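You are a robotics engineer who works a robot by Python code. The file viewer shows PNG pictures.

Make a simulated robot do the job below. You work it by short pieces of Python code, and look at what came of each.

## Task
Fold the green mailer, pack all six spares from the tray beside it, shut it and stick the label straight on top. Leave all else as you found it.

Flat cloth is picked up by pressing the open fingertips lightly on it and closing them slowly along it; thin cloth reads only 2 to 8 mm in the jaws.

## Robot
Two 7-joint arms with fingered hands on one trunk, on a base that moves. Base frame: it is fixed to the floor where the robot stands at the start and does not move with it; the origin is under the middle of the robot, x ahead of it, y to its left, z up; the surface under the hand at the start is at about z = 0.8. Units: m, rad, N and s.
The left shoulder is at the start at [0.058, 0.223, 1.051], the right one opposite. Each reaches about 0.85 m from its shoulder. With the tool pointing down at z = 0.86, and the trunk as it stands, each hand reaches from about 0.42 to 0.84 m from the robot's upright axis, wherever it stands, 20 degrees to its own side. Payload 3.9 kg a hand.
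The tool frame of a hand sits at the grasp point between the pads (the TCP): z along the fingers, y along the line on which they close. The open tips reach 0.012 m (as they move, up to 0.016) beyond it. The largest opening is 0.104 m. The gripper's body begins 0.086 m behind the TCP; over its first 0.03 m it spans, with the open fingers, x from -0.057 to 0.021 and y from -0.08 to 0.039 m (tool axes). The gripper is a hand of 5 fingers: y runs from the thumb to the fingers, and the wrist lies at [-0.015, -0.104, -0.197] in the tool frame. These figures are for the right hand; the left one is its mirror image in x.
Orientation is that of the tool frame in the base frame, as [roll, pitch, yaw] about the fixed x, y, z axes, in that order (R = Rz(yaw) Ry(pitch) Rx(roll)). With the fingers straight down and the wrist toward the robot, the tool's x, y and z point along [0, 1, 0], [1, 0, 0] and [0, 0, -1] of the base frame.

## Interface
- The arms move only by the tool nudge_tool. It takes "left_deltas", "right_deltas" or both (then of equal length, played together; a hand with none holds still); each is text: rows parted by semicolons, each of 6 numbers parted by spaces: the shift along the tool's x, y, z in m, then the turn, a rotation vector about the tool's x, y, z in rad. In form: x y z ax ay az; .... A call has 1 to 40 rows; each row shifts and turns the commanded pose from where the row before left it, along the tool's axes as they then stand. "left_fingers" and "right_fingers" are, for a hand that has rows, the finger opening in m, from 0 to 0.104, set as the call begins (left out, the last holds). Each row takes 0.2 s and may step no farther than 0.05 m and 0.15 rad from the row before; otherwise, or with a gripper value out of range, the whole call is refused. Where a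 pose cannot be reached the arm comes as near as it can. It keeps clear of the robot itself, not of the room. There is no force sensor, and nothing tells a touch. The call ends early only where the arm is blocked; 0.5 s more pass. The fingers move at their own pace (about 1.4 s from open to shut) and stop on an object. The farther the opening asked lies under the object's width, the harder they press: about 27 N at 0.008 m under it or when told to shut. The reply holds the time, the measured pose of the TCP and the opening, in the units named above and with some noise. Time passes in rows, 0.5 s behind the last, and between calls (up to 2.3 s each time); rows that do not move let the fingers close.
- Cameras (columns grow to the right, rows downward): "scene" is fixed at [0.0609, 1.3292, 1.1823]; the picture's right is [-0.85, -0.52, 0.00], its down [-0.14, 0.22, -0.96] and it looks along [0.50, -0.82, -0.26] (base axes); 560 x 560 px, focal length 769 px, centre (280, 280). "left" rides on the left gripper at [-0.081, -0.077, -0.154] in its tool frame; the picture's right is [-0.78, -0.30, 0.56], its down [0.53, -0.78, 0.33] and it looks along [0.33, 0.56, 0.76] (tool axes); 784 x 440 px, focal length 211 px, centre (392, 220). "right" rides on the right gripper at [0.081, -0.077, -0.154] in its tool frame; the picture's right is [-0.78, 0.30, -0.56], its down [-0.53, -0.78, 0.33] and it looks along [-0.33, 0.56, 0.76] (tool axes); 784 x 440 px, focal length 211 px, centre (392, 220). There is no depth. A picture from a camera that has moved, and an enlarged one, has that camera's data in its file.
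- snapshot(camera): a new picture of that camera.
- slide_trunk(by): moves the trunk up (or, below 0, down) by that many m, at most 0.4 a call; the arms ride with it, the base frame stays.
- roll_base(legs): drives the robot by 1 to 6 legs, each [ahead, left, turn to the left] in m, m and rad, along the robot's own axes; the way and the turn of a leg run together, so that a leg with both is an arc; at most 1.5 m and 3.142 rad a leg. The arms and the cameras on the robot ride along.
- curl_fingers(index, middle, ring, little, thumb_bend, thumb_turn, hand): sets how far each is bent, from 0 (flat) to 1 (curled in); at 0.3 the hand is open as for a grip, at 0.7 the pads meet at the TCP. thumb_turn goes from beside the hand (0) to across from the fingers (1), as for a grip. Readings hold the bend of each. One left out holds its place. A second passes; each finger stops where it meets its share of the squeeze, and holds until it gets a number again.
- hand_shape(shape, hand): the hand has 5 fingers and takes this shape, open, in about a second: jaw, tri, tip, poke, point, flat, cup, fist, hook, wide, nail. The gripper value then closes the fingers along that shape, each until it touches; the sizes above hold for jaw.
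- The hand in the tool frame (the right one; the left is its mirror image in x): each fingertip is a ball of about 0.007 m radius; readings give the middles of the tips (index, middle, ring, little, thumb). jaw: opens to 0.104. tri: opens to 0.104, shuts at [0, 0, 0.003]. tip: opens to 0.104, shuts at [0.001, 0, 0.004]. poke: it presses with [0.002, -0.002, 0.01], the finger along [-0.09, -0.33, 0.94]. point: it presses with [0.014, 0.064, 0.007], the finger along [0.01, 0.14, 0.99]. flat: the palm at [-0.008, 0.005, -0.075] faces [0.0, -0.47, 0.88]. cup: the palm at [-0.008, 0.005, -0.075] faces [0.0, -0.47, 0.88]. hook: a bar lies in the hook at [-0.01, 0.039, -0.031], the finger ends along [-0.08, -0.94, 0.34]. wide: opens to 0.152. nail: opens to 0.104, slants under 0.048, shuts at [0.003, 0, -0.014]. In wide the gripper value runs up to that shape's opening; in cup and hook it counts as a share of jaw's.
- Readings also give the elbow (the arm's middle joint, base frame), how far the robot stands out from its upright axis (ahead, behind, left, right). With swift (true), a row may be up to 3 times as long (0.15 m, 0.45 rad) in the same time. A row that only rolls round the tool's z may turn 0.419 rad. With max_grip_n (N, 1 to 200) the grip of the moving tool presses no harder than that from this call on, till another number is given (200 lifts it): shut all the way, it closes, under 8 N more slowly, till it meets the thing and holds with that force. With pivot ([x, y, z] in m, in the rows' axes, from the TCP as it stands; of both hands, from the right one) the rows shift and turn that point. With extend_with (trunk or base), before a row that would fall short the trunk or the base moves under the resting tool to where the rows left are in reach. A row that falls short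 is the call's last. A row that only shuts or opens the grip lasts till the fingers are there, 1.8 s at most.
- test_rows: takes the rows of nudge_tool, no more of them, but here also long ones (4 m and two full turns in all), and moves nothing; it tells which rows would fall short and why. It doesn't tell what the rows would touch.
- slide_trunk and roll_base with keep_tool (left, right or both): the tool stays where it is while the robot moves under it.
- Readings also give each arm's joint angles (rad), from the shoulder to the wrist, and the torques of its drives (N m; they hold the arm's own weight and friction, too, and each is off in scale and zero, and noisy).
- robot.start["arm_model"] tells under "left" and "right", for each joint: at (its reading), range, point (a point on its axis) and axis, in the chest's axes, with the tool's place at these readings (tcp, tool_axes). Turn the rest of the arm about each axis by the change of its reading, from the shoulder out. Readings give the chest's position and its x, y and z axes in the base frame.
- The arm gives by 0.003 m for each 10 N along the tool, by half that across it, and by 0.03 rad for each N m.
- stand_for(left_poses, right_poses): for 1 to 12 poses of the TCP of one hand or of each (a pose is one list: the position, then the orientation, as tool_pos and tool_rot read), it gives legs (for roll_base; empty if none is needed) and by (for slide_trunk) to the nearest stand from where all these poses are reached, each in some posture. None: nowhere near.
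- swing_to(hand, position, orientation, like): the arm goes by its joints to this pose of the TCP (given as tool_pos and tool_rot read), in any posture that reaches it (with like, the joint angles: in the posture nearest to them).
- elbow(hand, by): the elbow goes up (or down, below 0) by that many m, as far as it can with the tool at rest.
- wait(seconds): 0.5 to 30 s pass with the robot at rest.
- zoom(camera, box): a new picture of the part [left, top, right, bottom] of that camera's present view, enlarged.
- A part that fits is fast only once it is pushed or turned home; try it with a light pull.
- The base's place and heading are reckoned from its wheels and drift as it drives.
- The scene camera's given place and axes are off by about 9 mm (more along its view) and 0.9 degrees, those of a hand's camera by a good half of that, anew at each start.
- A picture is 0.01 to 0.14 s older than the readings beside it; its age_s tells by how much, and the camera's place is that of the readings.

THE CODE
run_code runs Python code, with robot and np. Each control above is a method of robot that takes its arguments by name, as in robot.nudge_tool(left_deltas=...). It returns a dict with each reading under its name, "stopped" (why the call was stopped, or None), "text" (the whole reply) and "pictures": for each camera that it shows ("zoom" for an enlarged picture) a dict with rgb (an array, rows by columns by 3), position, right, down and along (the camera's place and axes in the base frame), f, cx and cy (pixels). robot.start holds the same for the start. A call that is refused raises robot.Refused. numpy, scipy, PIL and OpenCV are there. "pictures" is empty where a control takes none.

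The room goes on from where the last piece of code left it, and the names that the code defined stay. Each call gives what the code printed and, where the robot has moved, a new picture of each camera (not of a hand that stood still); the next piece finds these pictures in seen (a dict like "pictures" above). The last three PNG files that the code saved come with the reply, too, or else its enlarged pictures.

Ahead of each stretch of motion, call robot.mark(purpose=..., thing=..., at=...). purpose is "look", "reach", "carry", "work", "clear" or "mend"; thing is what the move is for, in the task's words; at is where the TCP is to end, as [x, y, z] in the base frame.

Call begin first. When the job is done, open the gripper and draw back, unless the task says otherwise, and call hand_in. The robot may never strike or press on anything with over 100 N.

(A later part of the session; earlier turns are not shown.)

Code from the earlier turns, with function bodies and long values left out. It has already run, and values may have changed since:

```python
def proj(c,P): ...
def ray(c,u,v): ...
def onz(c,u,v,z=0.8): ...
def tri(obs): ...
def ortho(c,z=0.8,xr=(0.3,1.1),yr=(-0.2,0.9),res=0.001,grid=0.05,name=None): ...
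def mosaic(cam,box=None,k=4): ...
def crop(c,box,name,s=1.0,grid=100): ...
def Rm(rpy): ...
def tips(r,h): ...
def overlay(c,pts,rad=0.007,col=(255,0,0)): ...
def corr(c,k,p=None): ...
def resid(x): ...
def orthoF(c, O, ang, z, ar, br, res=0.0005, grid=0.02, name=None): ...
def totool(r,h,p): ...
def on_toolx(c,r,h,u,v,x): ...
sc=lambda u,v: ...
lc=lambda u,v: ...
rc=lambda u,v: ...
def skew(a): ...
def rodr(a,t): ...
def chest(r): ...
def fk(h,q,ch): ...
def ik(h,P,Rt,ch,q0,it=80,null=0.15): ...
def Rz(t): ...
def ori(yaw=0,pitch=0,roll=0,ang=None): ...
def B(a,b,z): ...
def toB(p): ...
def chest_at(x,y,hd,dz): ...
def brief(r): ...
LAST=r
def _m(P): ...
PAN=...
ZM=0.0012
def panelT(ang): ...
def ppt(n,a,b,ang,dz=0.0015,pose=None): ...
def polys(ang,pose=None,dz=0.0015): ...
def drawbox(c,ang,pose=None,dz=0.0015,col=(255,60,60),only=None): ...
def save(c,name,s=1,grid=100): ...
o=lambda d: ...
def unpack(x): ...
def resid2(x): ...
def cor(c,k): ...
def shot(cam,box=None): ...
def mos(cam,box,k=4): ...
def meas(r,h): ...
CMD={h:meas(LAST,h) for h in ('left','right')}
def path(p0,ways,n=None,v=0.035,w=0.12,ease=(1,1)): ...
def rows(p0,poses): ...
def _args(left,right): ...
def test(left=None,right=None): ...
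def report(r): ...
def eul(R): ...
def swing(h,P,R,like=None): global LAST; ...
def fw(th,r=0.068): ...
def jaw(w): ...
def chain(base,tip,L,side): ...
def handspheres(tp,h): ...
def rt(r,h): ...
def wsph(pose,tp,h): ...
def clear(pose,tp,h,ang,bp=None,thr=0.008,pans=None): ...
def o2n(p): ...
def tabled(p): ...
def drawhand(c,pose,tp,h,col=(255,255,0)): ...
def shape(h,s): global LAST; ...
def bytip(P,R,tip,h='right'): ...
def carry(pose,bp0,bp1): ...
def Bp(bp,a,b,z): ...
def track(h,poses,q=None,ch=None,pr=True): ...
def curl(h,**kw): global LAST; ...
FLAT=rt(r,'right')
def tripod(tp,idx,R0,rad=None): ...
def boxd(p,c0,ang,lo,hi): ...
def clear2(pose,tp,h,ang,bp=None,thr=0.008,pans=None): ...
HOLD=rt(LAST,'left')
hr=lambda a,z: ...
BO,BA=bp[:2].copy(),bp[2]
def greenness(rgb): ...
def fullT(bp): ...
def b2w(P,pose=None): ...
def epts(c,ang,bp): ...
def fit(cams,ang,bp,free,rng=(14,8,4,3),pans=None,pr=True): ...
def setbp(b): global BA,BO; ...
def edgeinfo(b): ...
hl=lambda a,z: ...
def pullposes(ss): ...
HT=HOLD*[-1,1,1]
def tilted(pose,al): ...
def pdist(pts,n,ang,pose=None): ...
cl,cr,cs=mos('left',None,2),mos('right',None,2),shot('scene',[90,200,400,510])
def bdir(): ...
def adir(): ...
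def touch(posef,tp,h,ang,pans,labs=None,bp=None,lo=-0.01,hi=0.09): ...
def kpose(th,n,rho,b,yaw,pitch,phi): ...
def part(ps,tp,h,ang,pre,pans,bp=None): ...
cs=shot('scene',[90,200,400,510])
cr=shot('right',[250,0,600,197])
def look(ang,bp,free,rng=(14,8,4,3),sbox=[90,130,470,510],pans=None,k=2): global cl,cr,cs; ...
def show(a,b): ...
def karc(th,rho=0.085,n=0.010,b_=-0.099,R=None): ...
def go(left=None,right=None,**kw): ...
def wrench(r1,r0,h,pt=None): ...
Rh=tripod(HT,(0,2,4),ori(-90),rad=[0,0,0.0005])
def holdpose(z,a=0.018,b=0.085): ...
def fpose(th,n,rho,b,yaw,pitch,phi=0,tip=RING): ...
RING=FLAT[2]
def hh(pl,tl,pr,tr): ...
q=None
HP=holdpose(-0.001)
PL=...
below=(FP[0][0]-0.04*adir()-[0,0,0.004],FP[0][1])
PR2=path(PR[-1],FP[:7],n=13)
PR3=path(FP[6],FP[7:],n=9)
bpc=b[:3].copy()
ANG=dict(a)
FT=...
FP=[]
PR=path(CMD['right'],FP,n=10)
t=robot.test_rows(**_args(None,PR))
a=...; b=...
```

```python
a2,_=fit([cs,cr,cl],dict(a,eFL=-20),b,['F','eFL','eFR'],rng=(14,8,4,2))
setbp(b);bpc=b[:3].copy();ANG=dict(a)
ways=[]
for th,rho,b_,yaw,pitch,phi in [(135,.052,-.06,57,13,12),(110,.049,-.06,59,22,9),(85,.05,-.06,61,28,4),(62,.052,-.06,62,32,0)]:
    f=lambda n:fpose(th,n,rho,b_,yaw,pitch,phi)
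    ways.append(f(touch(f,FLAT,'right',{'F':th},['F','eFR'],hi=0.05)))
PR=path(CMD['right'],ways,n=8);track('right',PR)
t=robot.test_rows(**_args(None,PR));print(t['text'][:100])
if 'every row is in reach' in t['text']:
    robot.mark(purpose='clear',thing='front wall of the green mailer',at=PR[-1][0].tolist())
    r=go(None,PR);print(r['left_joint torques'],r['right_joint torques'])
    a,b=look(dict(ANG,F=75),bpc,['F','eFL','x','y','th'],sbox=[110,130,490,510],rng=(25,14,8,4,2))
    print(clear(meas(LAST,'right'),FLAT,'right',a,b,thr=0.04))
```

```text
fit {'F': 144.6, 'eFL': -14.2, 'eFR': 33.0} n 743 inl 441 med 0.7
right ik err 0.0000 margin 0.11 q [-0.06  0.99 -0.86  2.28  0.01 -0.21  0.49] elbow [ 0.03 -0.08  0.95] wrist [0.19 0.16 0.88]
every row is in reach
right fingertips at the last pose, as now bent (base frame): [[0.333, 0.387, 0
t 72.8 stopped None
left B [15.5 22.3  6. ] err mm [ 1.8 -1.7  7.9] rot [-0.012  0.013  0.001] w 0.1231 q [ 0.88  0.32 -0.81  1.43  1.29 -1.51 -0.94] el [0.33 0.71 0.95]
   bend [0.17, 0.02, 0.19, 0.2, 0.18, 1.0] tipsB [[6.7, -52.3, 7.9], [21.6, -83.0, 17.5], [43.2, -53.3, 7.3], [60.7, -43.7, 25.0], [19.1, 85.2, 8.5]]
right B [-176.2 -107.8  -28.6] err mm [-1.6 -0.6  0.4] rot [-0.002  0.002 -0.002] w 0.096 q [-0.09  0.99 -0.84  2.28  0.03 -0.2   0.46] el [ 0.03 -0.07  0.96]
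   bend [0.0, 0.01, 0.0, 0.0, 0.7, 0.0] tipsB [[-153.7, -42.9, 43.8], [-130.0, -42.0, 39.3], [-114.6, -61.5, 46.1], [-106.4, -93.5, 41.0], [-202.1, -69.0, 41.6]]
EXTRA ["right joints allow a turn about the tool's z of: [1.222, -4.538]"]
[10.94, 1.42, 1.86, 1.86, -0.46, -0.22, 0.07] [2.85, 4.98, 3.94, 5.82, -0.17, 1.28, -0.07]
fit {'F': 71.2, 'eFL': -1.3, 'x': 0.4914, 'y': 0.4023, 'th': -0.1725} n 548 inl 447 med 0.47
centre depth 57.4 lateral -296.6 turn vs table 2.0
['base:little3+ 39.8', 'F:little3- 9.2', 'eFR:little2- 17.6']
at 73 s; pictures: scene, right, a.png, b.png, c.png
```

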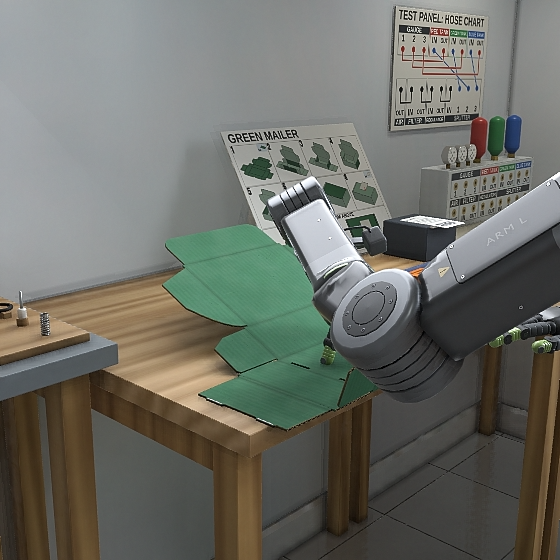

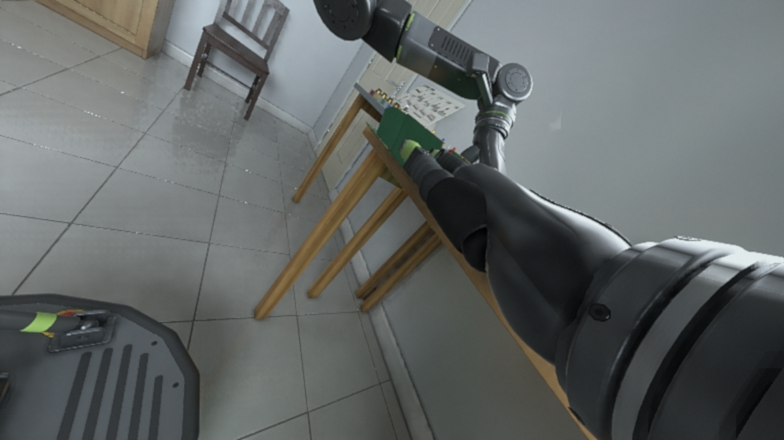

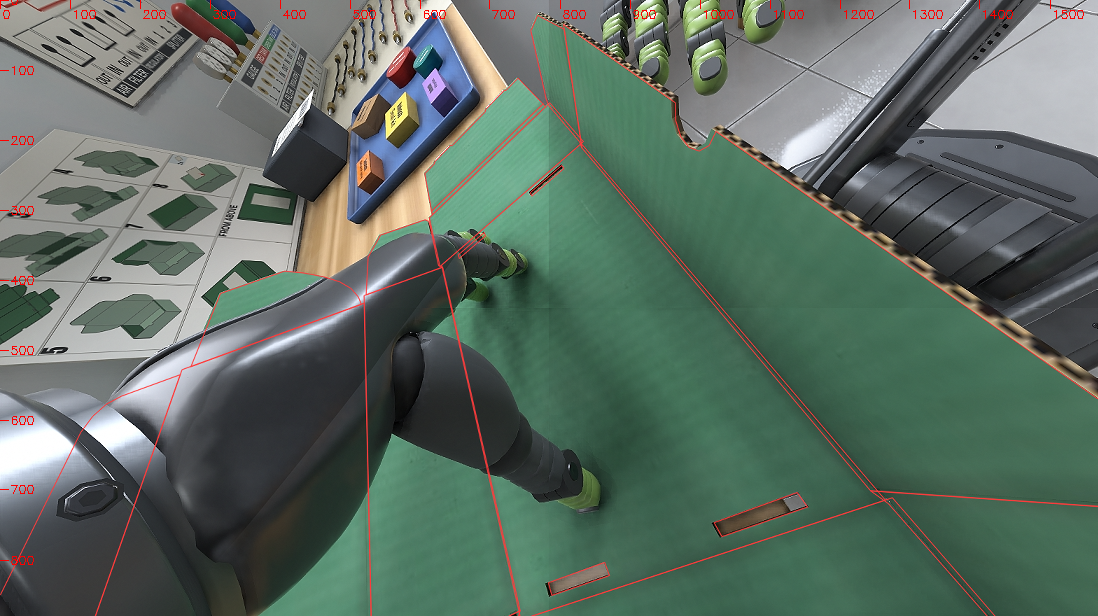

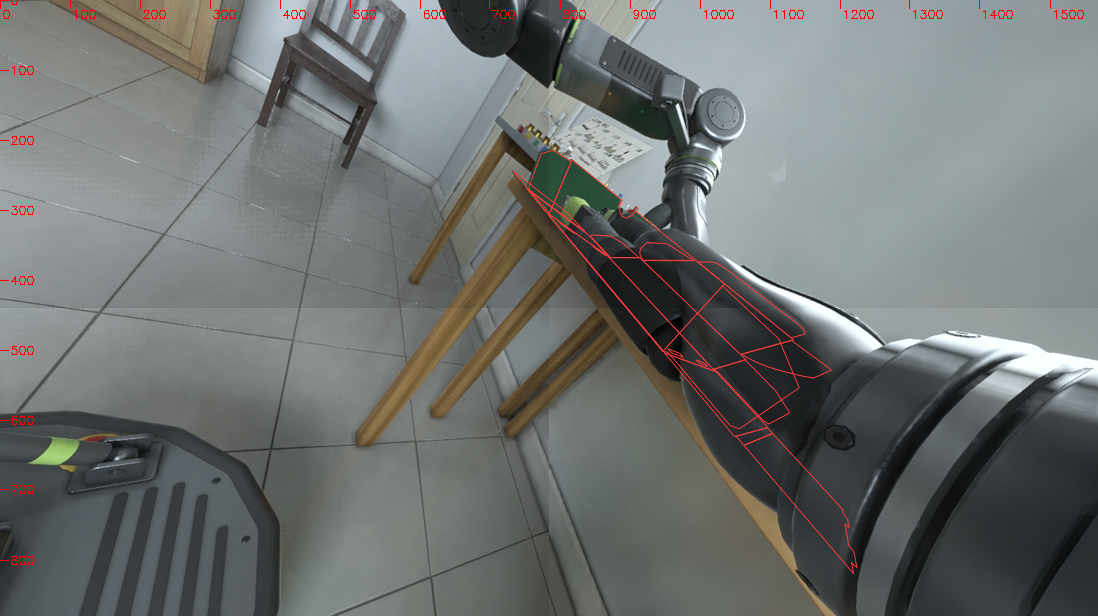

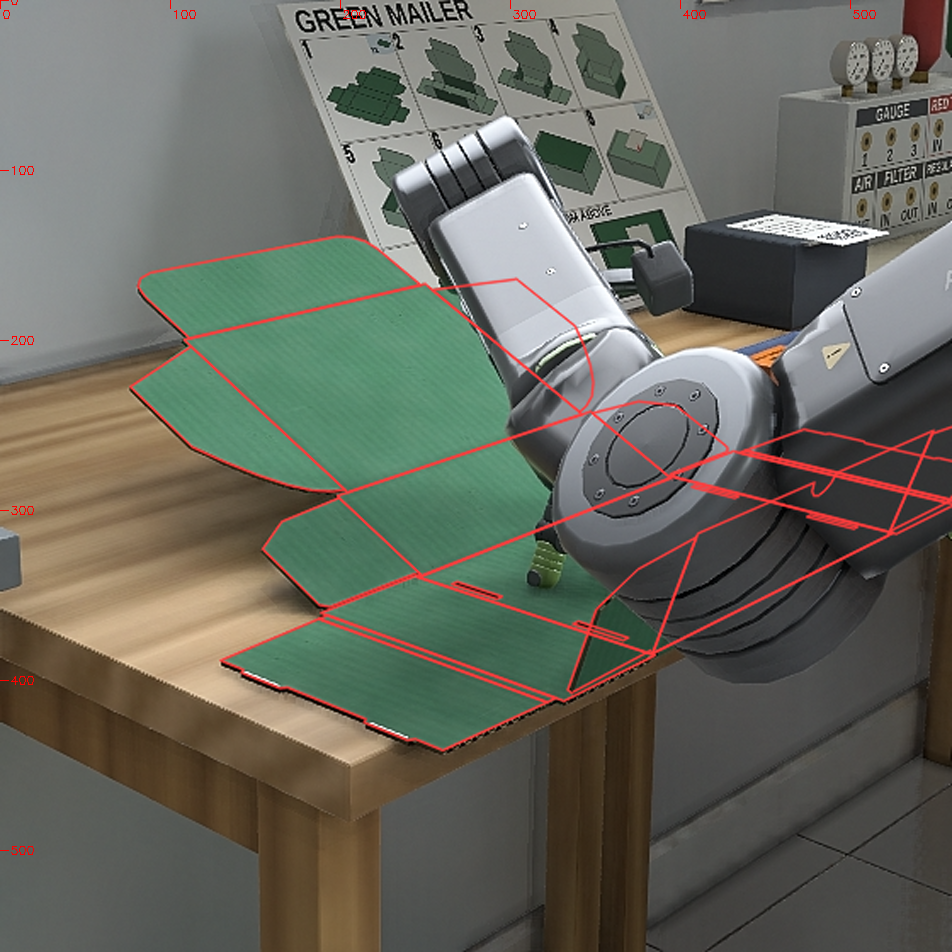

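```python
setbp(b);bpc=b[:3].copy();ANG=dict(a,eFL=0)
robot.mark(purpose='reach',thing='front right ear of the green mailer',at=B(-0.11,-0.17,0.04).tolist())
r=shape('right','point');report(r)
POINT=rt(r,'right')
c=shot('left',[392,0,692,168]);save(drawhand(c,meas(LAST,'right'),POINT,'right'),'a.png',1.4)
c=shot('scene',[440,270,560,390]);save(drawhand(c,meas(LAST,'right'),POINT,'right'),'b.png',1.4)
```

```text
right point None [[0.0141, 0.064, -0.0017], [-0.01, -0.0083, -0.053], [-0.0252, -0.0113, -0.0572], [-0.0367, -0.0103, -0.0612], [0.0192, 0.0327, -0.0279]] [0.28, 0.98, 0.96, 0.96, 0.95, 0.57] 0.0001
t 73.7 stopped None
left B [15.1 21.4  6. ] err mm [ 1.8 -1.7  7.9] rot [-0.012  0.013  0.001] w 0.1232 q [ 0.88  0.32 -0.81  1.43  1.29 -1.51 -0.94] el [0.33 0.71 0.95]
   bend [0.17, 0.02, 0.19, 0.2, 0.18, 1.0] tipsB [[5.4, -53.2, 8.9], [20.9, -84.0, 17.5], [42.6, -54.3, 7.3], [60.2, -44.8, 25.0], [18.8, 84.2, 8.5]]
right B [-176.7 -108.5  -28.9] err mm [-1.3 -0.7  0.1] rot [-0.002  0.002 -0.002] w 0.0001 q [-0.09  0.99 -0.84  2.28  0.03 -0.2   0.46] el [ 0.03 -0.07  0.96]
   bend [0.28, 0.98, 0.96, 0.96, 0.95, 0.57] tipsB [[-164.1, -54.8, 6.6], [-184.3, -144.3, 11.6], [-173.1, -155.6, 13.5], [-163.6, -162.1, 17.4], [-187.6, -88.1, 12.1]]
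at 74 s; pictures: scene, right, a.png, b.png
```

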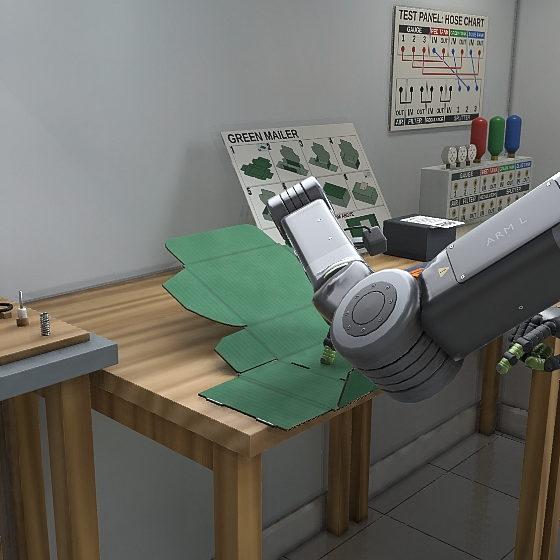

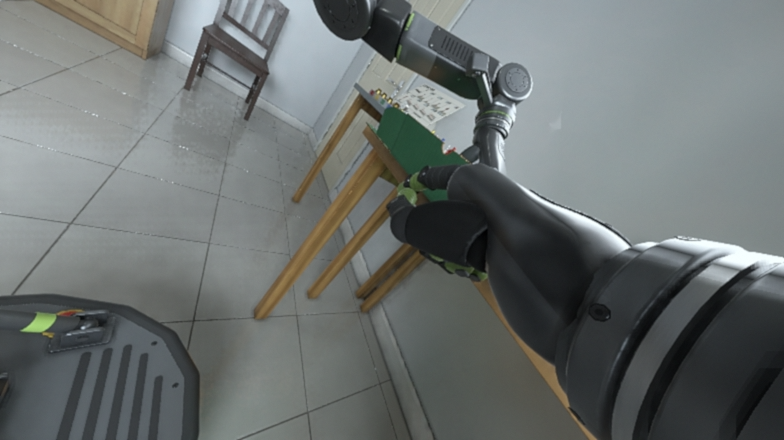

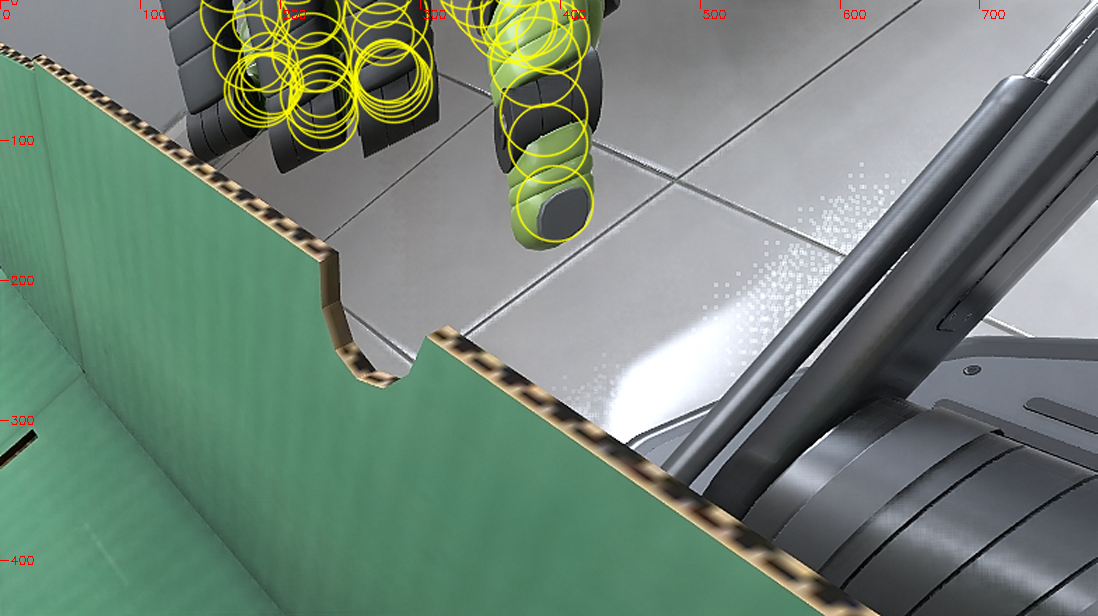

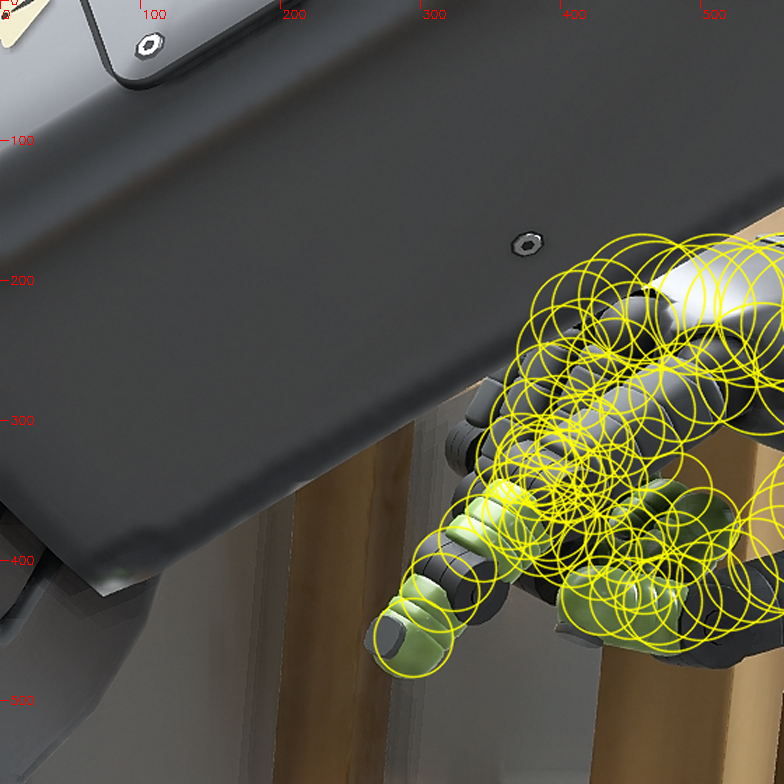

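```python
import inspect
print(PAN)
cs=shot('scene');save(cs,'a.png',2)
cl=shot('left');save(cl,'b.png',2)
cr=shot('right');save(cr,'c.png',2)
```

```text
{'base': (None, None, [(-76.3, -118.5), (-76.3, 118.5), (76.3, 118.5), (76.3, -118.5)]), 'F': ('base', ((-76.3, 0), (0, 1)), [(-76.3, -115.5), (-76.3, 115.5), (-147.3, 115.5), (np.float64(-147.3), np.float64(11.0)), (np.float64(-141.8), np.float64(9.526279441628827)), (np.float64(-137.7737205583712), np.float64(5.500000000000001)), (np.float64(-136.3), np.float64(6.735557395310443e-16)), (np.float64(-137.7737205583712), np.float64(-5.499999999999997)), (np.float64(-141.8), np.float64(-9.526279441628823)), (np.float64(-147.3), np.float64(-11.0)), (-147.3, -115.5)]), 'K': ('base', ((76.3, 0), (0, -1)), [(76.3, -115.5), (76.3, 115.5), (147, 115.5), (147, -115.5)]), 'L': ('K', ((147, 0), (0, -1)), [(147, -107), (147, 107), (296.5, 107), (296.5, -107)]), 'T': ('L', ((296.5, 0), (0, -1)), [(296.5, 102.5), (341, 102.5), (351, 100), (358, 93), (361.5, 82), (361.5, -82), (358, -93), (351, -100), (341, -102.5), (296.5, -102.5)]), 'eKL': ('K', ((0, 115.5), (1, 0)), [(76.3, 115.5), (79.5, 119), (79.5, 183), (83, 187.5), (129, 187.5), (142.3, 162), (145.2, 115.5)]), 'eFL': ('F', ((0, 115.5), (1, 0)), [(-76.3, 115.5), (-79.5, 119), (-79.5, 183), (-83, 187.5), (-129, 187.5), (-142.3, 162), (-145.2, 115.5)]), 'WL': ('L', ((0, 107), (1, 0)), [(149.5, 107), (151, 115), (156, 126), (165, 137), (178, 148), (195, 159.5), (212, 169), (269, 169), (289.5, 107)]), 'SL': ('base', ((0, 118.5), (1, 0)), [(-78.3, 118.5), (-78.3, 189.7), (78.3, 189.7), (78.3, 118.5)]), 'RL': ('SL', ((0, 189.7), (1, 0)), [(-73.5, 189.7), (-73.5, 196), (73.5, 196), (73.5, 189.7)]), 'IL': ('RL', ((0, 196), (1, 0)), [(-73.5, 196), (-71, 265), (-55, 265), (-53, 268), (-27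, 268), (-25, 265), (25, 265), (27, 268), (53, 268), (55, 265), (71, 265), (73.5, 196)]), 'eKR': ('K', ((0, -115.5), (-1, 0)), [(145.2, -115.5), (142.3, -162), (129, -187.5), (83, -187.5), (79.5, -183), (79.5, -119), (76.3, -115.5)]), 'eFR': ('F', ((0, -115.5), (-1, 0)), [(-145.2, -115.5), (-142.3, -162), (-129, -187.5), (-83, -187.5), (-79.5, -183), (-79.5, -119), (-76.3, -115.5)]), 'WR': ('L', ((0, -107), (-1, 0)), [(289.5, -107), (269, -169), (212, -169), (195, -159.5), (178, -148), (165, -137), (156, -126), (151, -115), (149.5, -107)]), 'SR': ('base', ((0, -118.5), (-1, 0)), [(78.3, -118.5), (78.3, -189.7), (-78.3, -189.7), (-78.3, -118.5)]), 'RR': ('SR', ((0, -189.7), (-1, 0)), [(73.5, -189.7), (73.5, -196), (-73.5, -196), (-73.5, -189.7)]), 'IR': ('RR', ((0, -196), (-1, 0)), [(73.5, -196), (71, -265), (55, -265), (53, -268), (27, -268), (25, -265), (-25, -265), (-27, -268), (-53, -268), (-55, -265), (-71, -265), (-73.5, -196)])}
at 74 s; pictures: a.png, b.png, c.png
```

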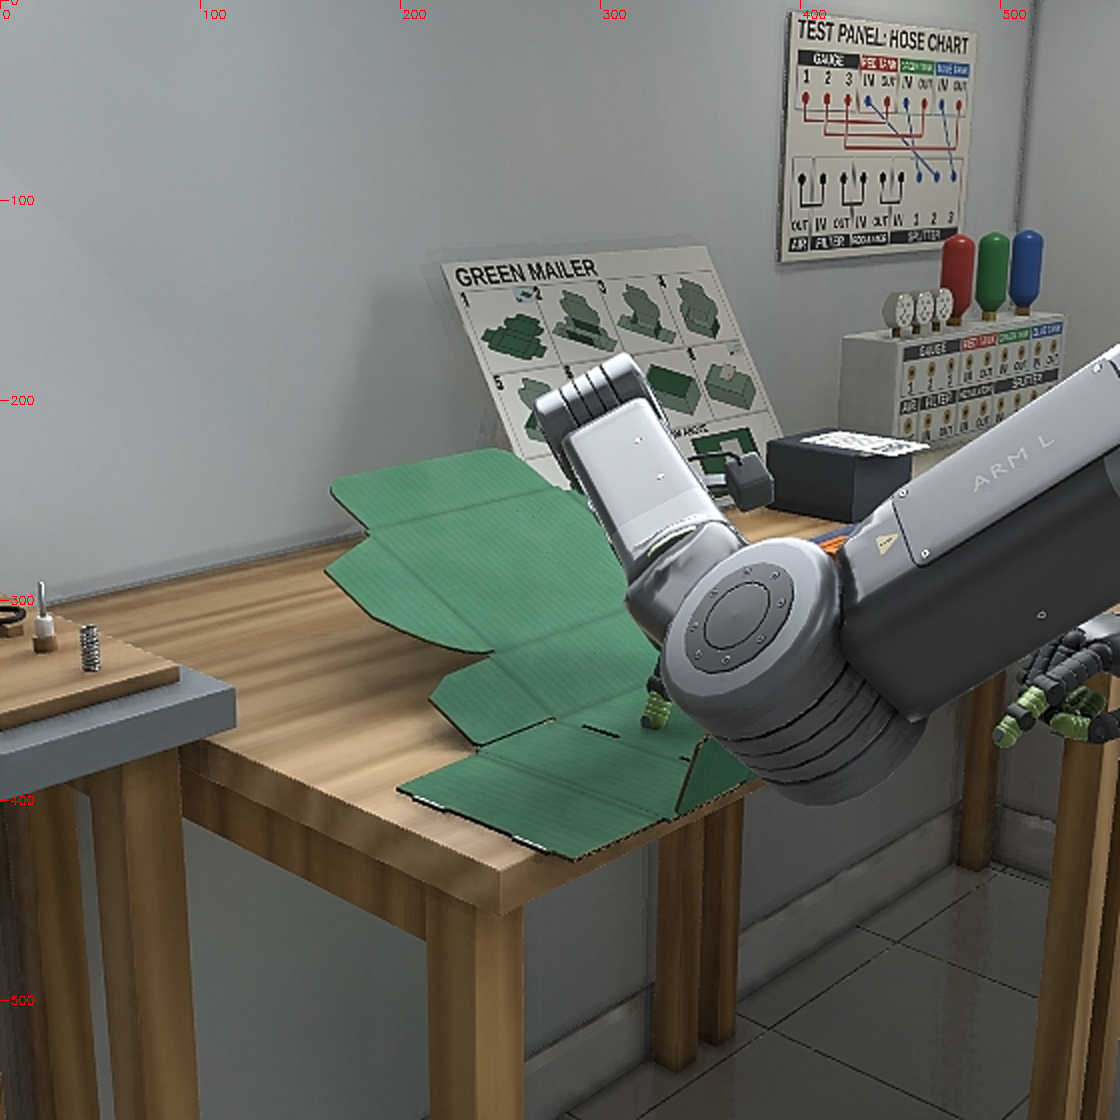

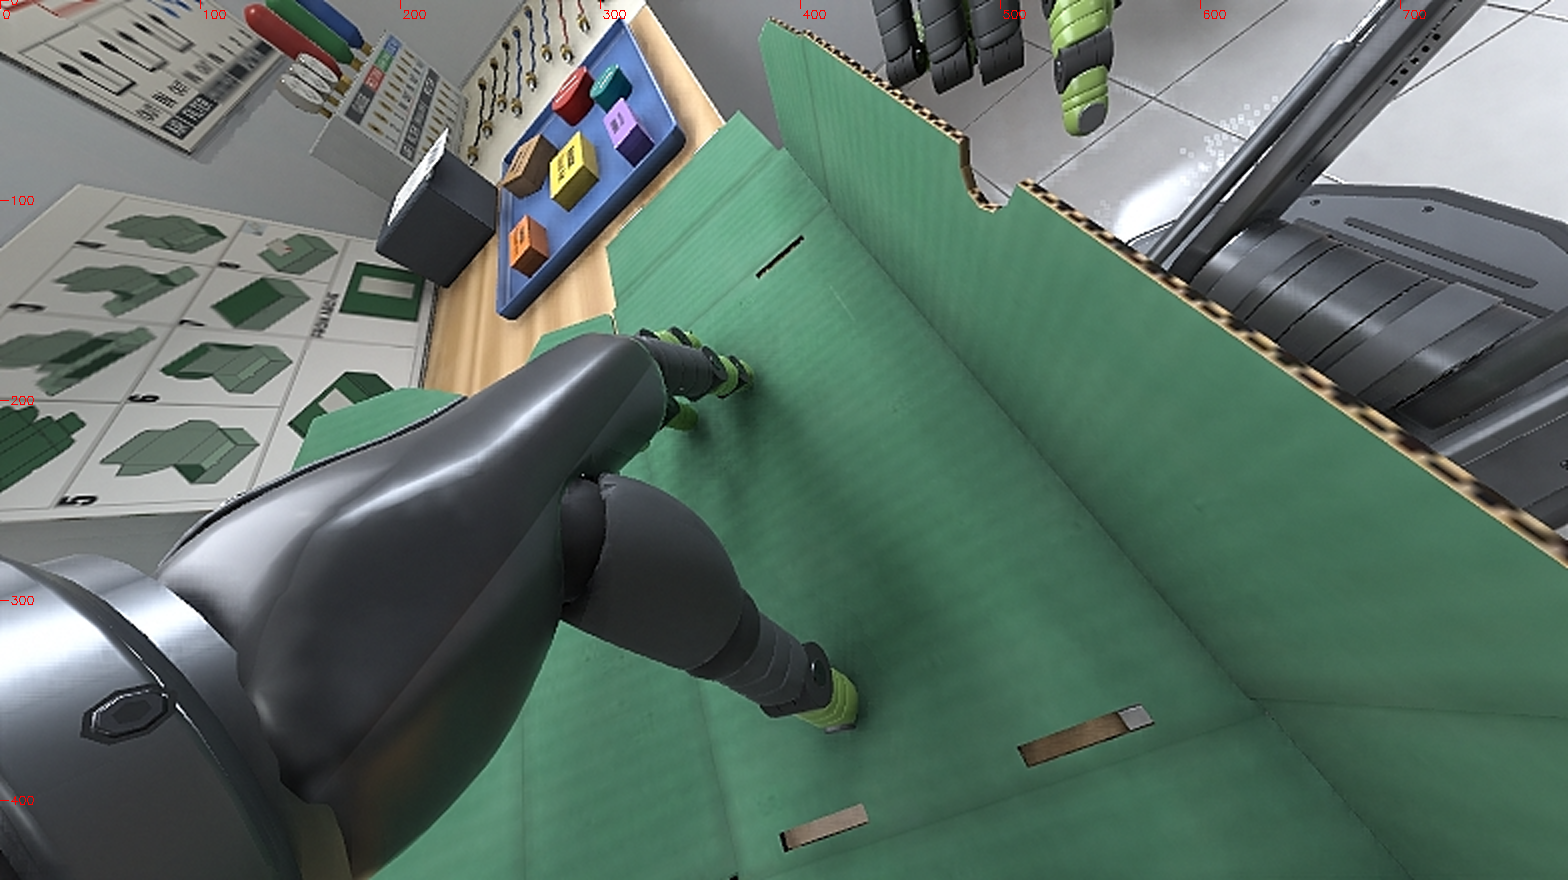

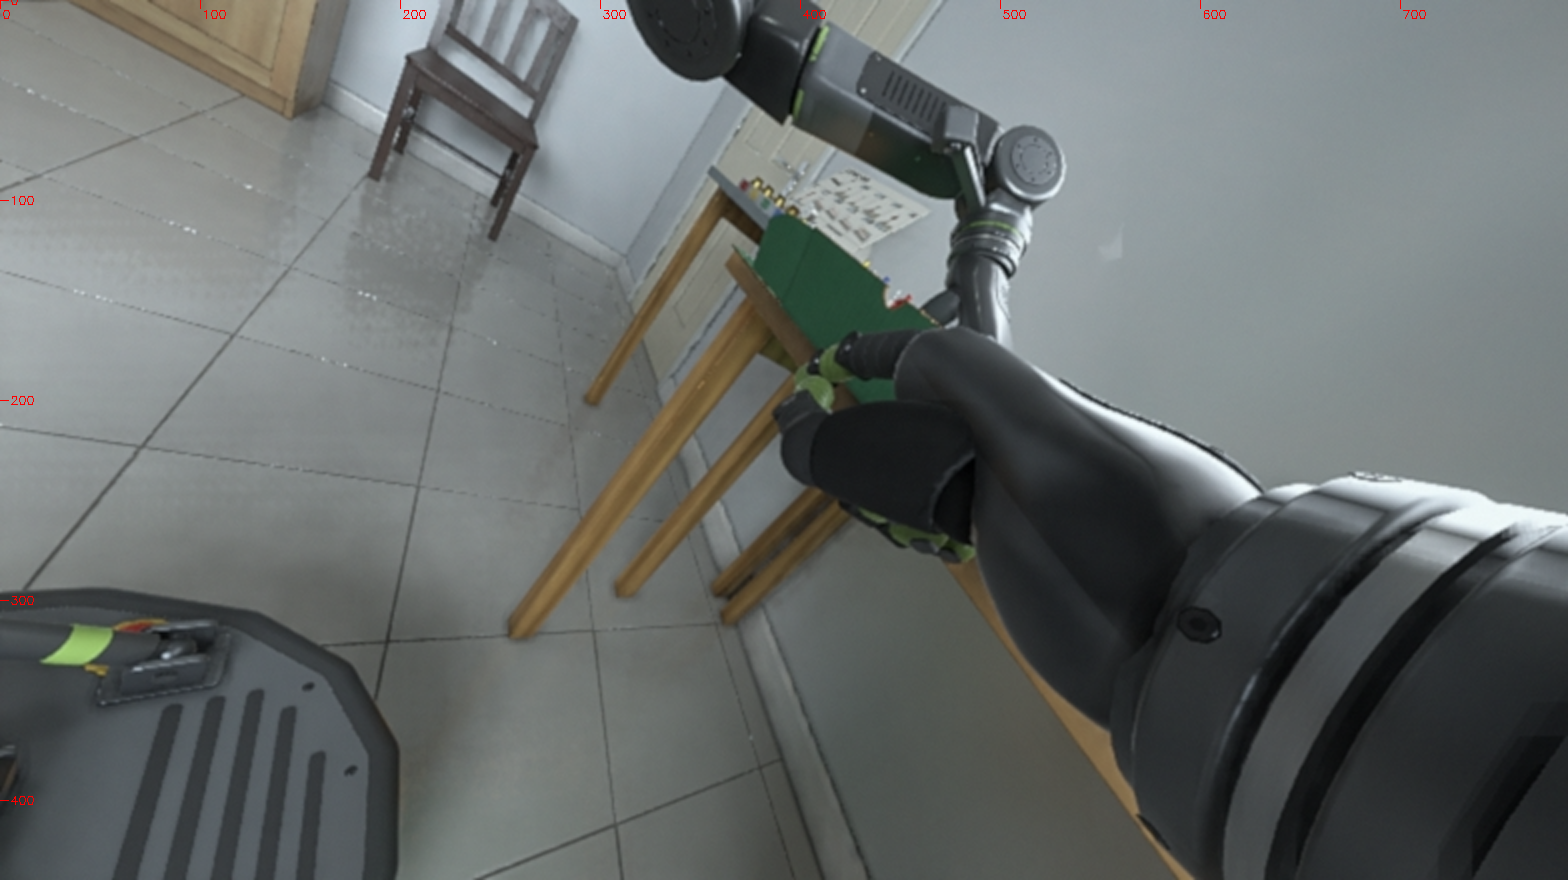

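```python
def earpt(n,ang,rho,out,off):
    sa=-1 if n[1]=='F' else 1; sb=-1 if n[2]=='R' else 1
    return ppt(n,sa*(76.3+rho),sb*(115.5+out),ang,dz=-0.0015-off)
print(np.r_[BO,BA],bpc)
A=dict(ANG);A['F']=73
def eFRpose(phi,off=0.007,rho=36,out=50,yaw=None,pitch=None):
    a=dict(A);a['eFR']=phi
    yaw=np.interp(phi,[0,110],[45,85]) if yaw is None else yaw
    pitch=np.interp(phi,[0,110],[40,40]) if pitch is None else pitch
    return bytip(earpt('eFR',a,rho,out,off),ori(yaw,pitch),POINT[0]),a
for yaw in (30,45,60):
  for pitch in (30,45,55):
    ps,a=eFRpose(0,0.015,yaw=yaw,pitch=pitch)
    print(yaw,pitch,clear2(ps,POINT,'right',a,thr=0.012));track('right',path(CMD['right'],[ps]))
```

```text
[ 0.4914  0.4023 -0.1725] [ 0.4914  0.4023 -0.1725]
30 30 ['eFR:index3- 7.2']
right ik err 0.0000 margin 0.06 q [-0.67  0.75 -0.24  2.45 -0.3  -0.43  0.71] elbow [-0.1  -0.03  0.95] wrist [0.14 0.15 0.92]
30 45 ['eFR:index3- 7.2']
right ik err 0.0000 margin 0.23 q [-0.74  0.47 -0.13  2.24 -0.25  0.06  0.47] elbow [-0.15  0.05  0.93] wrist [0.13 0.14 0.85]
30 55 ['eFR:index3- 7.2']
right ik err 0.0000 margin 0.24 q [-0.7   0.38 -0.12  2.08 -0.16  0.35  0.33] elbow [-0.15  0.08  0.91] wrist [0.13 0.14 0.8 ]
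45 30 ['eFR:index3- 7.2']
right ik err 0.0000 margin 0.16 q [-0.57  1.07 -0.24  2.35 -0.05 -0.2   0.7 ] elbow [-0.04 -0.09  1.01] wrist [0.18 0.09 0.92]
45 45 ['eFR:index3- 7.2']
right ik err 0.0000 margin 0.24 q [-0.61  0.83 -0.2   2.15 -0.04  0.2   0.51] elbow [-0.08 -0.05  0.96] wrist [0.17 0.08 0.85]
45 55 ['eFR:index3- 7.2']
right ik err 0.0000 margin 0.25 q [-0.56  0.72 -0.24  2.   -0.01  0.45  0.41] elbow [-0.08 -0.02  0.93] wrist [0.17 0.09 0.8 ]
60 30 ['eFR:index2- 5.8']
right ik err 0.0000 margin 0.23 q [-0.11  1.36 -0.67  2.21  0.19  0.08  0.62] elbow [ 0.04 -0.13  1.06] wrist [0.23 0.05 0.92]
60 45 ['eFR:index3- 7.2']
right ik err 0.0000 margin 0.25 q [-0.29  1.14 -0.51  2.02  0.14  0.41  0.51] elbow [ 0.   -0.11  1.01] wrist [0.22 0.04 0.85]
60 55 ['eFR:index3- 7.2']
right ik err 0.0000 margin 0.27 q [-0.27  1.   -0.51  1.87  0.09  0.63  0.49] elbow [-0.   -0.08  0.97] wrist [0.22 0.04 0.8 ]
at 74 s; pictures: none, as the robot has not moved
```

```python
def eFRpose(phi,off=0.007,rho=38,out=48,Fa=73):
    a=dict(ANG);a['F']=Fa;a['eFR']=phi
    yaw=np.interp(phi,[0,115],[48,72]);pitch=np.interp(phi,[0,115],[36,42])
    return bytip(earpt('eFR',a,rho,out,off),ori(yaw,pitch),POINT[0]),a
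p0,a0=eFRpose(0,0.022)
arc=[eFRpose(x) for x in np.arange(0,116,11.5)]
for ps,a in arc:
    print(a['eFR'],(toB(ps[0]+ps[1]@POINT[0])*1000).round(0),clear2(ps,POINT,'right',a,thr=0.012),hh(CMD['left'],HOLD,ps,POINT), part(ps,POINT,'right',a,('middle','ring','little','thumb','palm'),['eFR','F','SR','IR']))
PR=path(CMD['right'],[p0],v=0.04,ease=(1,0))+[eFRpose(0,0.012)[0]]+[x[0] for x in arc[1:]]
for ps in PR[:7]: print(clear2(ps,POINT,'right',ANG,thr=0.015))
track('right',PR);print(len(PR))
```

```text
0.0 [ -96. -164.   35.] ['eFR:index3- -0.8'] middle3-index3 129 [24.5, 75.0, 45.7, 36.3]
11.5 [ -86. -164.   38.] ['eFR:index3- -0.8'] middle3-index3 123 [28.1, 72.9, 42.5, 31.1]
23.0 [ -77. -163.   41.] ['eFR:index3- -0.8'] middle3-index3 116 [32.1, 70.2, 40.5, 26.6]
34.5 [ -68. -160.   43.] ['eFR:index3- -0.8'] middle3-index3 108 [36.2, 67.1, 36.7, 22.0]
46.0 [ -60. -155.   46.] ['eFR:index3- -0.8'] middle3-index3 100 [39.0, 63.2, 32.9, 21.8]
57.5 [ -53. -148.   48.] ['eFR:index3- -0.8'] middle2-index3 91 [39.3, 58.6, 30.1, 23.1]
69.0 [ -47. -141.   50.] ['eFR:index3- -0.8'] middle2-index3 82 [38.6, 53.6, 29.3, 23.9]
80.5 [ -43. -132.   51.] ['eFR:index3- -0.8'] middle2-index3 74 [36.8, 48.2, 29.1, 24.3]
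92.0 [ -41. -122.   52.] ['eFR:index3- -0.8'] middle2-index3 67 [33.9, 42.3, 25.7, 24.0]
103.5 [ -41. -113.   52.] ['eFR:index3- -0.8'] middle2-index3 61 [30.1, 36.1, 23.8, 23.2]
115.0 [ -42. -103.   51.] ['eFR:index3- -0.8'] middle2-index3 58 [25.5, 29.7, 22.0, 21.8]
[]
[]
[]
['eFR:index3- 13.0']
['eFR:index3- 3.0']
['eFR:index2- -8.7']
['eFR:index2+ -1.4']
right ik err 0.0000 margin 0.23 q [ 0.53  1.1  -1.12  1.88 -0.19  0.39  1.03] elbow [ 0.12 -0.1   1.01] wrist [0.34 0.07 0.88]
15
at 74 s; pictures: none, as the robot has not moved
```

```python
endR=bytip(B(-0.015,-0.175,0.058),ori(78,40),POINT[0])
PR2=path(PR[-1],[bytip(B(-0.035,-0.135,0.053),ori(74,41),POINT[0]),endR],v=0.025)
print(clear2(endR,POINT,'right',ANG,thr=0.02))
robot.mark(purpose='work',thing='front right ear of the green mailer',at=[float(x) for x in PR[-1][0]])
test(None,PR+[PR[-1]])
r=go(None,PR+[PR[-1]])
cl=mos('left',None,2)
a=dict(ANG);a['F']=73;a['eFR']=115
crop(drawbox(cl,a),[cl['rgb'].shape[1]*0.35,0,cl['rgb'].shape[1]*0.75,cl['rgb'].shape[0]*0.5],'a.png',2,100)
```

```text
['spares:wrist 8.1']
every row is in reach
right fingertips at the last pose, as now bent (base frame): [[0.432, 0.309, 0.85], [0.411, 0.219, 0.842], [0.422, 0.208, 0.842], [0.431, 0.199, 0.846], [0.408, 0.275, 0.849]]
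t 77.2 stopped None
left B [14.6 18.4  6.5] err mm [ 1.3 -4.7  8.4] rot [-0.018  0.01   0.005] w 0.1212 q [ 0.88  0.32 -0.81  1.43  1.3  -1.51 -0.94] el [0.33 0.71 0.94]
   bend [0.19, 0.02, 0.19, 0.2, 0.17, 1.0] tipsB [[5.9, -54.2, 7.6], [20.1, -86.8, 18.6], [41.8, -56.8, 8.3], [59.5, -47.8, 25.7], [18.5, 81.3, 8.6]]
right B [ -44.2 -150.9    5. ] err mm [-0.9  0.6 -2.2] rot [-0.004 -0.003 -0.003] w 0.0001 q [ 0.52  1.1  -1.11  1.88 -0.18  0.4   1.02] el [ 0.12 -0.1   1.01]
   bend [0.27, 1.0, 1.0, 1.0, 0.99, 0.87] tipsB [[-43.5, -102.4, 49.2], [-49.2, -195.3, 43.8], [-34.9, -205.5, 44.0], [-24.8, -211.2, 48.4], [-60.2, -140.0, 45.6]]
EXTRA ["right joints allow a turn about the tool's z of: [2.618, -4.189]"]
Traceback (most recent call last):
  File "code64", line 10, in <module>
    crop(drawbox(cl,a),[cl['rgb'].shape[1]*0.35,0,cl['rgb'].shape[1]*0.75,cl['rgb'].shape[0]*0.5],'a.png',2,100)
    ~~~~^^^^^^^^^^^^^^^^^^^^^^^^^^^^^^^^^^^^^^^^^^^^^^^^^^^^^^^^^^^^^^^^^^^^^^^^^^^^^^^^^^^^^^^^^^^^^^^^^^^^^^^^
  File "code5", line 22, in crop
    im=c['rgb'][box[1]:box[3],box[0]:box[2]]
       ~~~~~~~~^^^^^^^^^^^^^^^^^^^^^^^^^^^^^
TypeError: slice indices must be integers or None or have an __index__ method
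at 77 s; pictures: scene, right, 303_zoom.png, 304_zoom.png, 305_zoom.png
```

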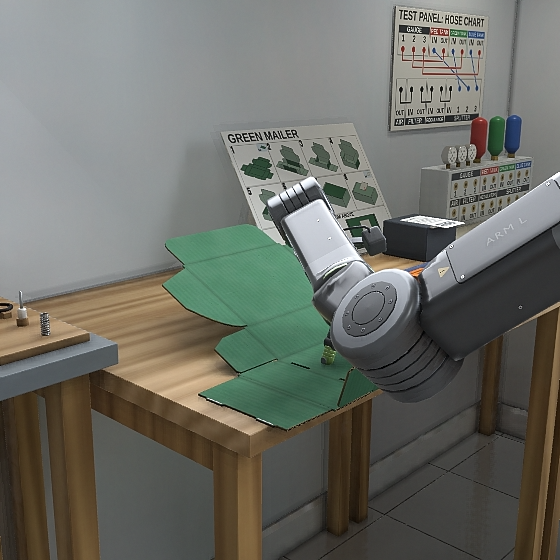

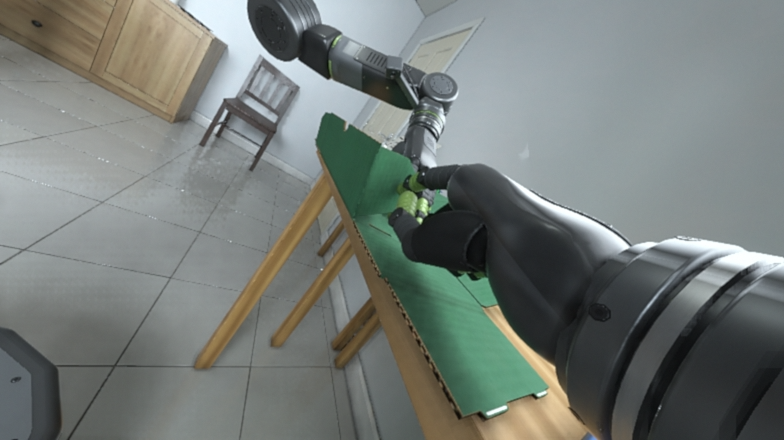

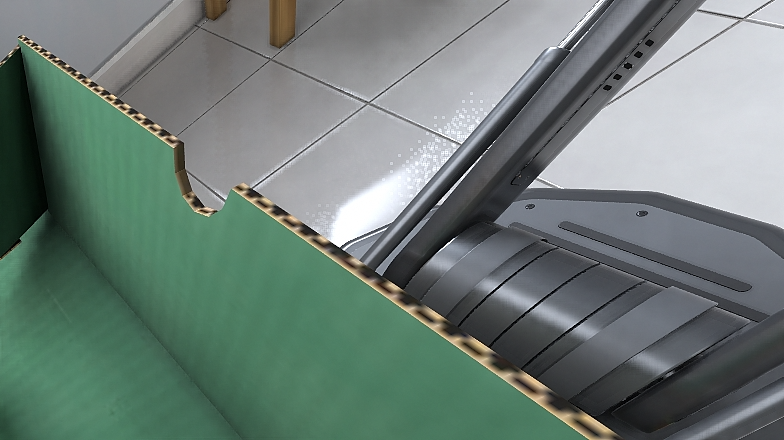

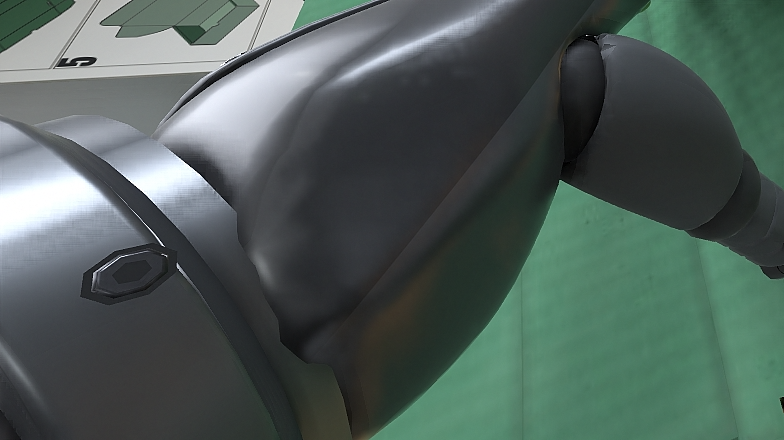

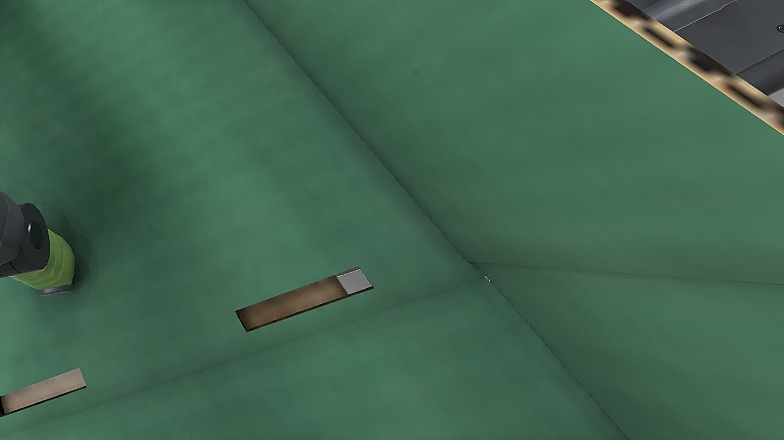

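```python
c=shot('left',[290,0,520,190])
a=dict(ANG);a['F']=72;a['eFR']=115
save(drawbox(c,a),'a.png',1,100)
print(c['rgb'].shape)
c2=shot('right',[290,100,560,300]);save(drawbox(c2,a),'b.png',1,100)
```

```text
(440, 784, 3)
at 77 s; pictures: a.png, b.png
```

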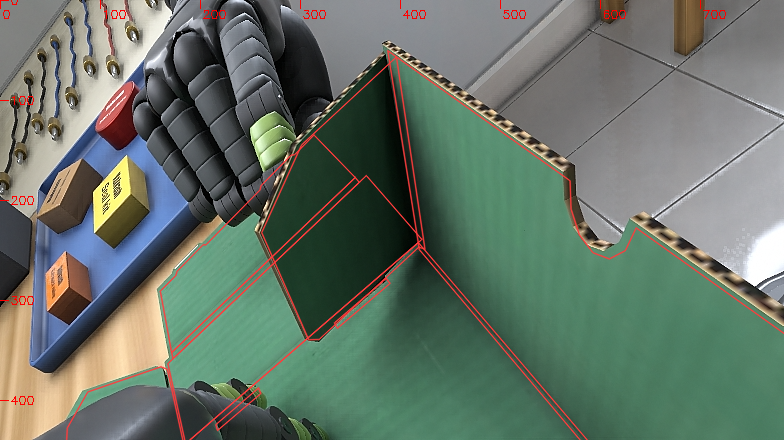

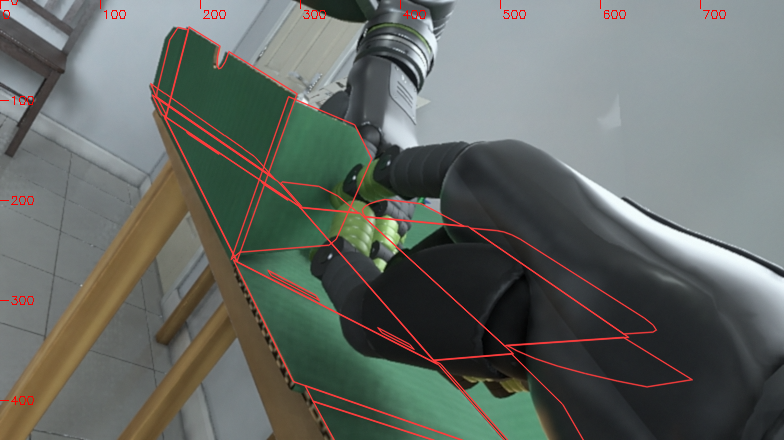

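```python
endR=bytip(B(0.035,-0.190,0.050),ori(88,14),FLAT[0])
mid=bytip(B(-0.030,-0.150,0.054),ori(76,34),POINT[0])
PR2=path(CMD['right'],[mid,endR],v=0.035)
a=dict(ANG);a['eFR']=60
for ps in PR2: print((toB(ps[0]+ps[1]@POINT[0])*1000).round(0),clear2(ps,POINT,'right',a,thr=0.012))
print('flat',clear2(endR,FLAT,'right',a,thr=0.02))
track('right',PR2)
robot.mark(purpose='reach',thing='back right ear of the green mailer',at=[float(x) for x in endR[0]])
t=test(None,PR2)
if 'every row' in t['text']:
    r=go(None,PR2)
    c=shot('left',[290,0,520,190])
    a=dict(ANG);a['F']=71;a['eFR']=71
    save(drawbox(c,a),'a.png',1,100)
```

```text
[ -40. -116.   53.] ['eFR:index2+ -6.2']
[ -33. -140.   55.] ['eFR:index2+ -8.5']
[ -25. -163.   51.] ['eFR:index3- 2.6']
[ -11. -183.   44.] []
[   7. -200.   35.] []
[  24. -211.   26.] ['spares:thumb1 9.7']
[  32. -216.   20.] ['IR:index3+ 9.9', 'spares:thumb1 6.0']
flat []
right ik err 0.0000 margin 0.63 q [ 1.13  1.07 -1.42  1.45 -0.83  0.96  1.65] elbow [ 0.19 -0.1   1.07] wrist [ 0.47 -0.03  0.97]
every row is in reach
right fingertips at the last pose, as now bent (base frame): [[0.485, 0.184, 0.82], [0.492, 0.099, 0.858], [0.506, 0.092, 0.861], [0.517, 0.089, 0.866], [0.473, 0.148, 0.837]]
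t 79.3 stopped None
left B [14.8 18.4  6.5] err mm [ 1.5 -4.7  8.4] rot [-0.018  0.01   0.005] w 0.1211 q [ 0.88  0.32 -0.81  1.43  1.3  -1.51 -0.94] el [0.33 0.71 0.94]
   bend [0.19, 0.02, 0.19, 0.2, 0.17, 1.0] tipsB [[6.2, -54.2, 7.6], [20.3, -86.9, 18.6], [42.0, -56.8, 8.3], [59.7, -47.8, 25.7], [18.8, 81.2, 8.6]]
right B [  42.5 -277.7    2.1] err mm [-1.4  0.1 -1.2] rot [-0.002  0.005  0.002] w 0.0001 q [ 1.16  1.08 -1.47  1.44 -0.79  0.96  1.63] el [ 0.2  -0.1   1.07]
   bend [0.29, 1.0, 1.0, 1.0, 0.99, 0.87] tipsB [[31.3, -216.9, 16.9], [51.2, -298.4, 56.9], [67.8, -303.6, 59.4], [79.2, -304.0, 64.2], [25.1, -253.1, 35.5]]
EXTRA ["right joints allow a turn about the tool's z of: [0.698, -5.236]"]
at 79 s; pictures: scene, right, a.png
```

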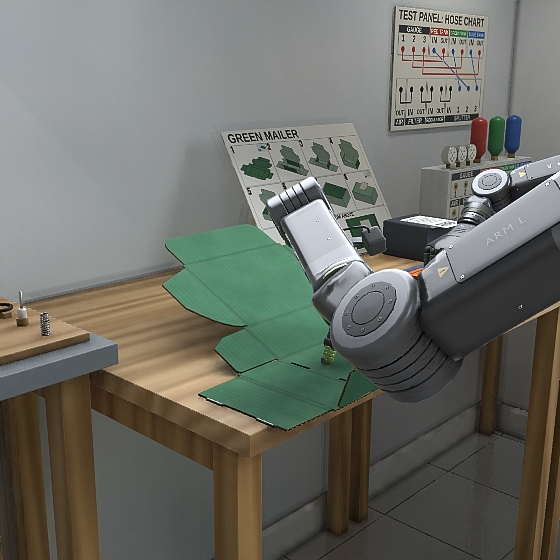

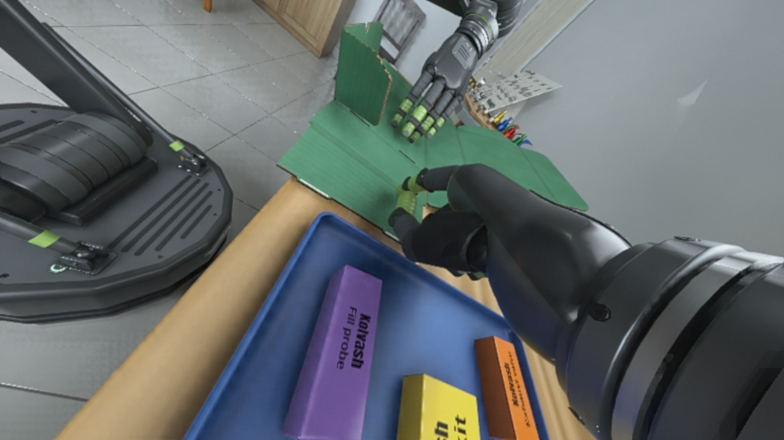

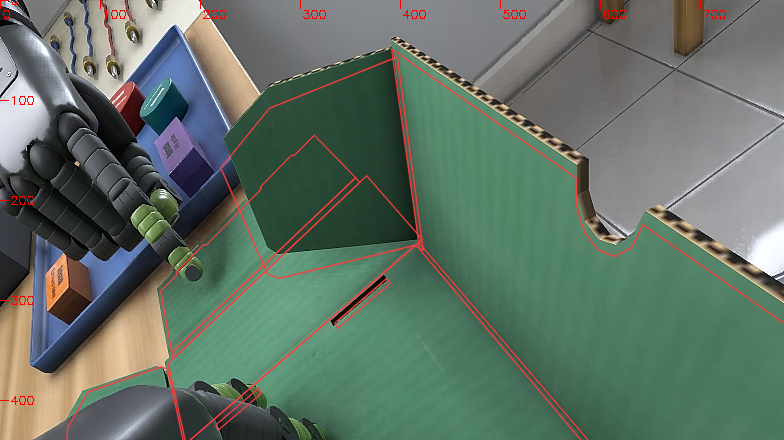

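```python
a=dict(ANG);a['F']=63;a['eFR']=70
a,b=look(a,bpc,['F','eFR','K','x','y','th'])
print(a,b)
```

```text
fit {'F': 68.0, 'eFR': 58.5, 'K': 25.4, 'x': 0.4917, 'y': 0.4002, 'th': -0.1696} n 764 inl 399 med 0.97
centre depth 58.2 lateral -298.6 turn vs table 2.2
{'K': np.float64(25.38083400843001), 'WR': np.float64(10.401992118303747), 'L': np.float64(-0.1276594025524584), 'T': np.float64(0.11630386238499771), 'F': np.float64(67.97462265100069), 'eFL': 0, 'eFR': np.float64(58.53604718171908)} [ 0.4917  0.4002 -0.1696]
at 79 s; pictures: a.png, b.png, c.png
```

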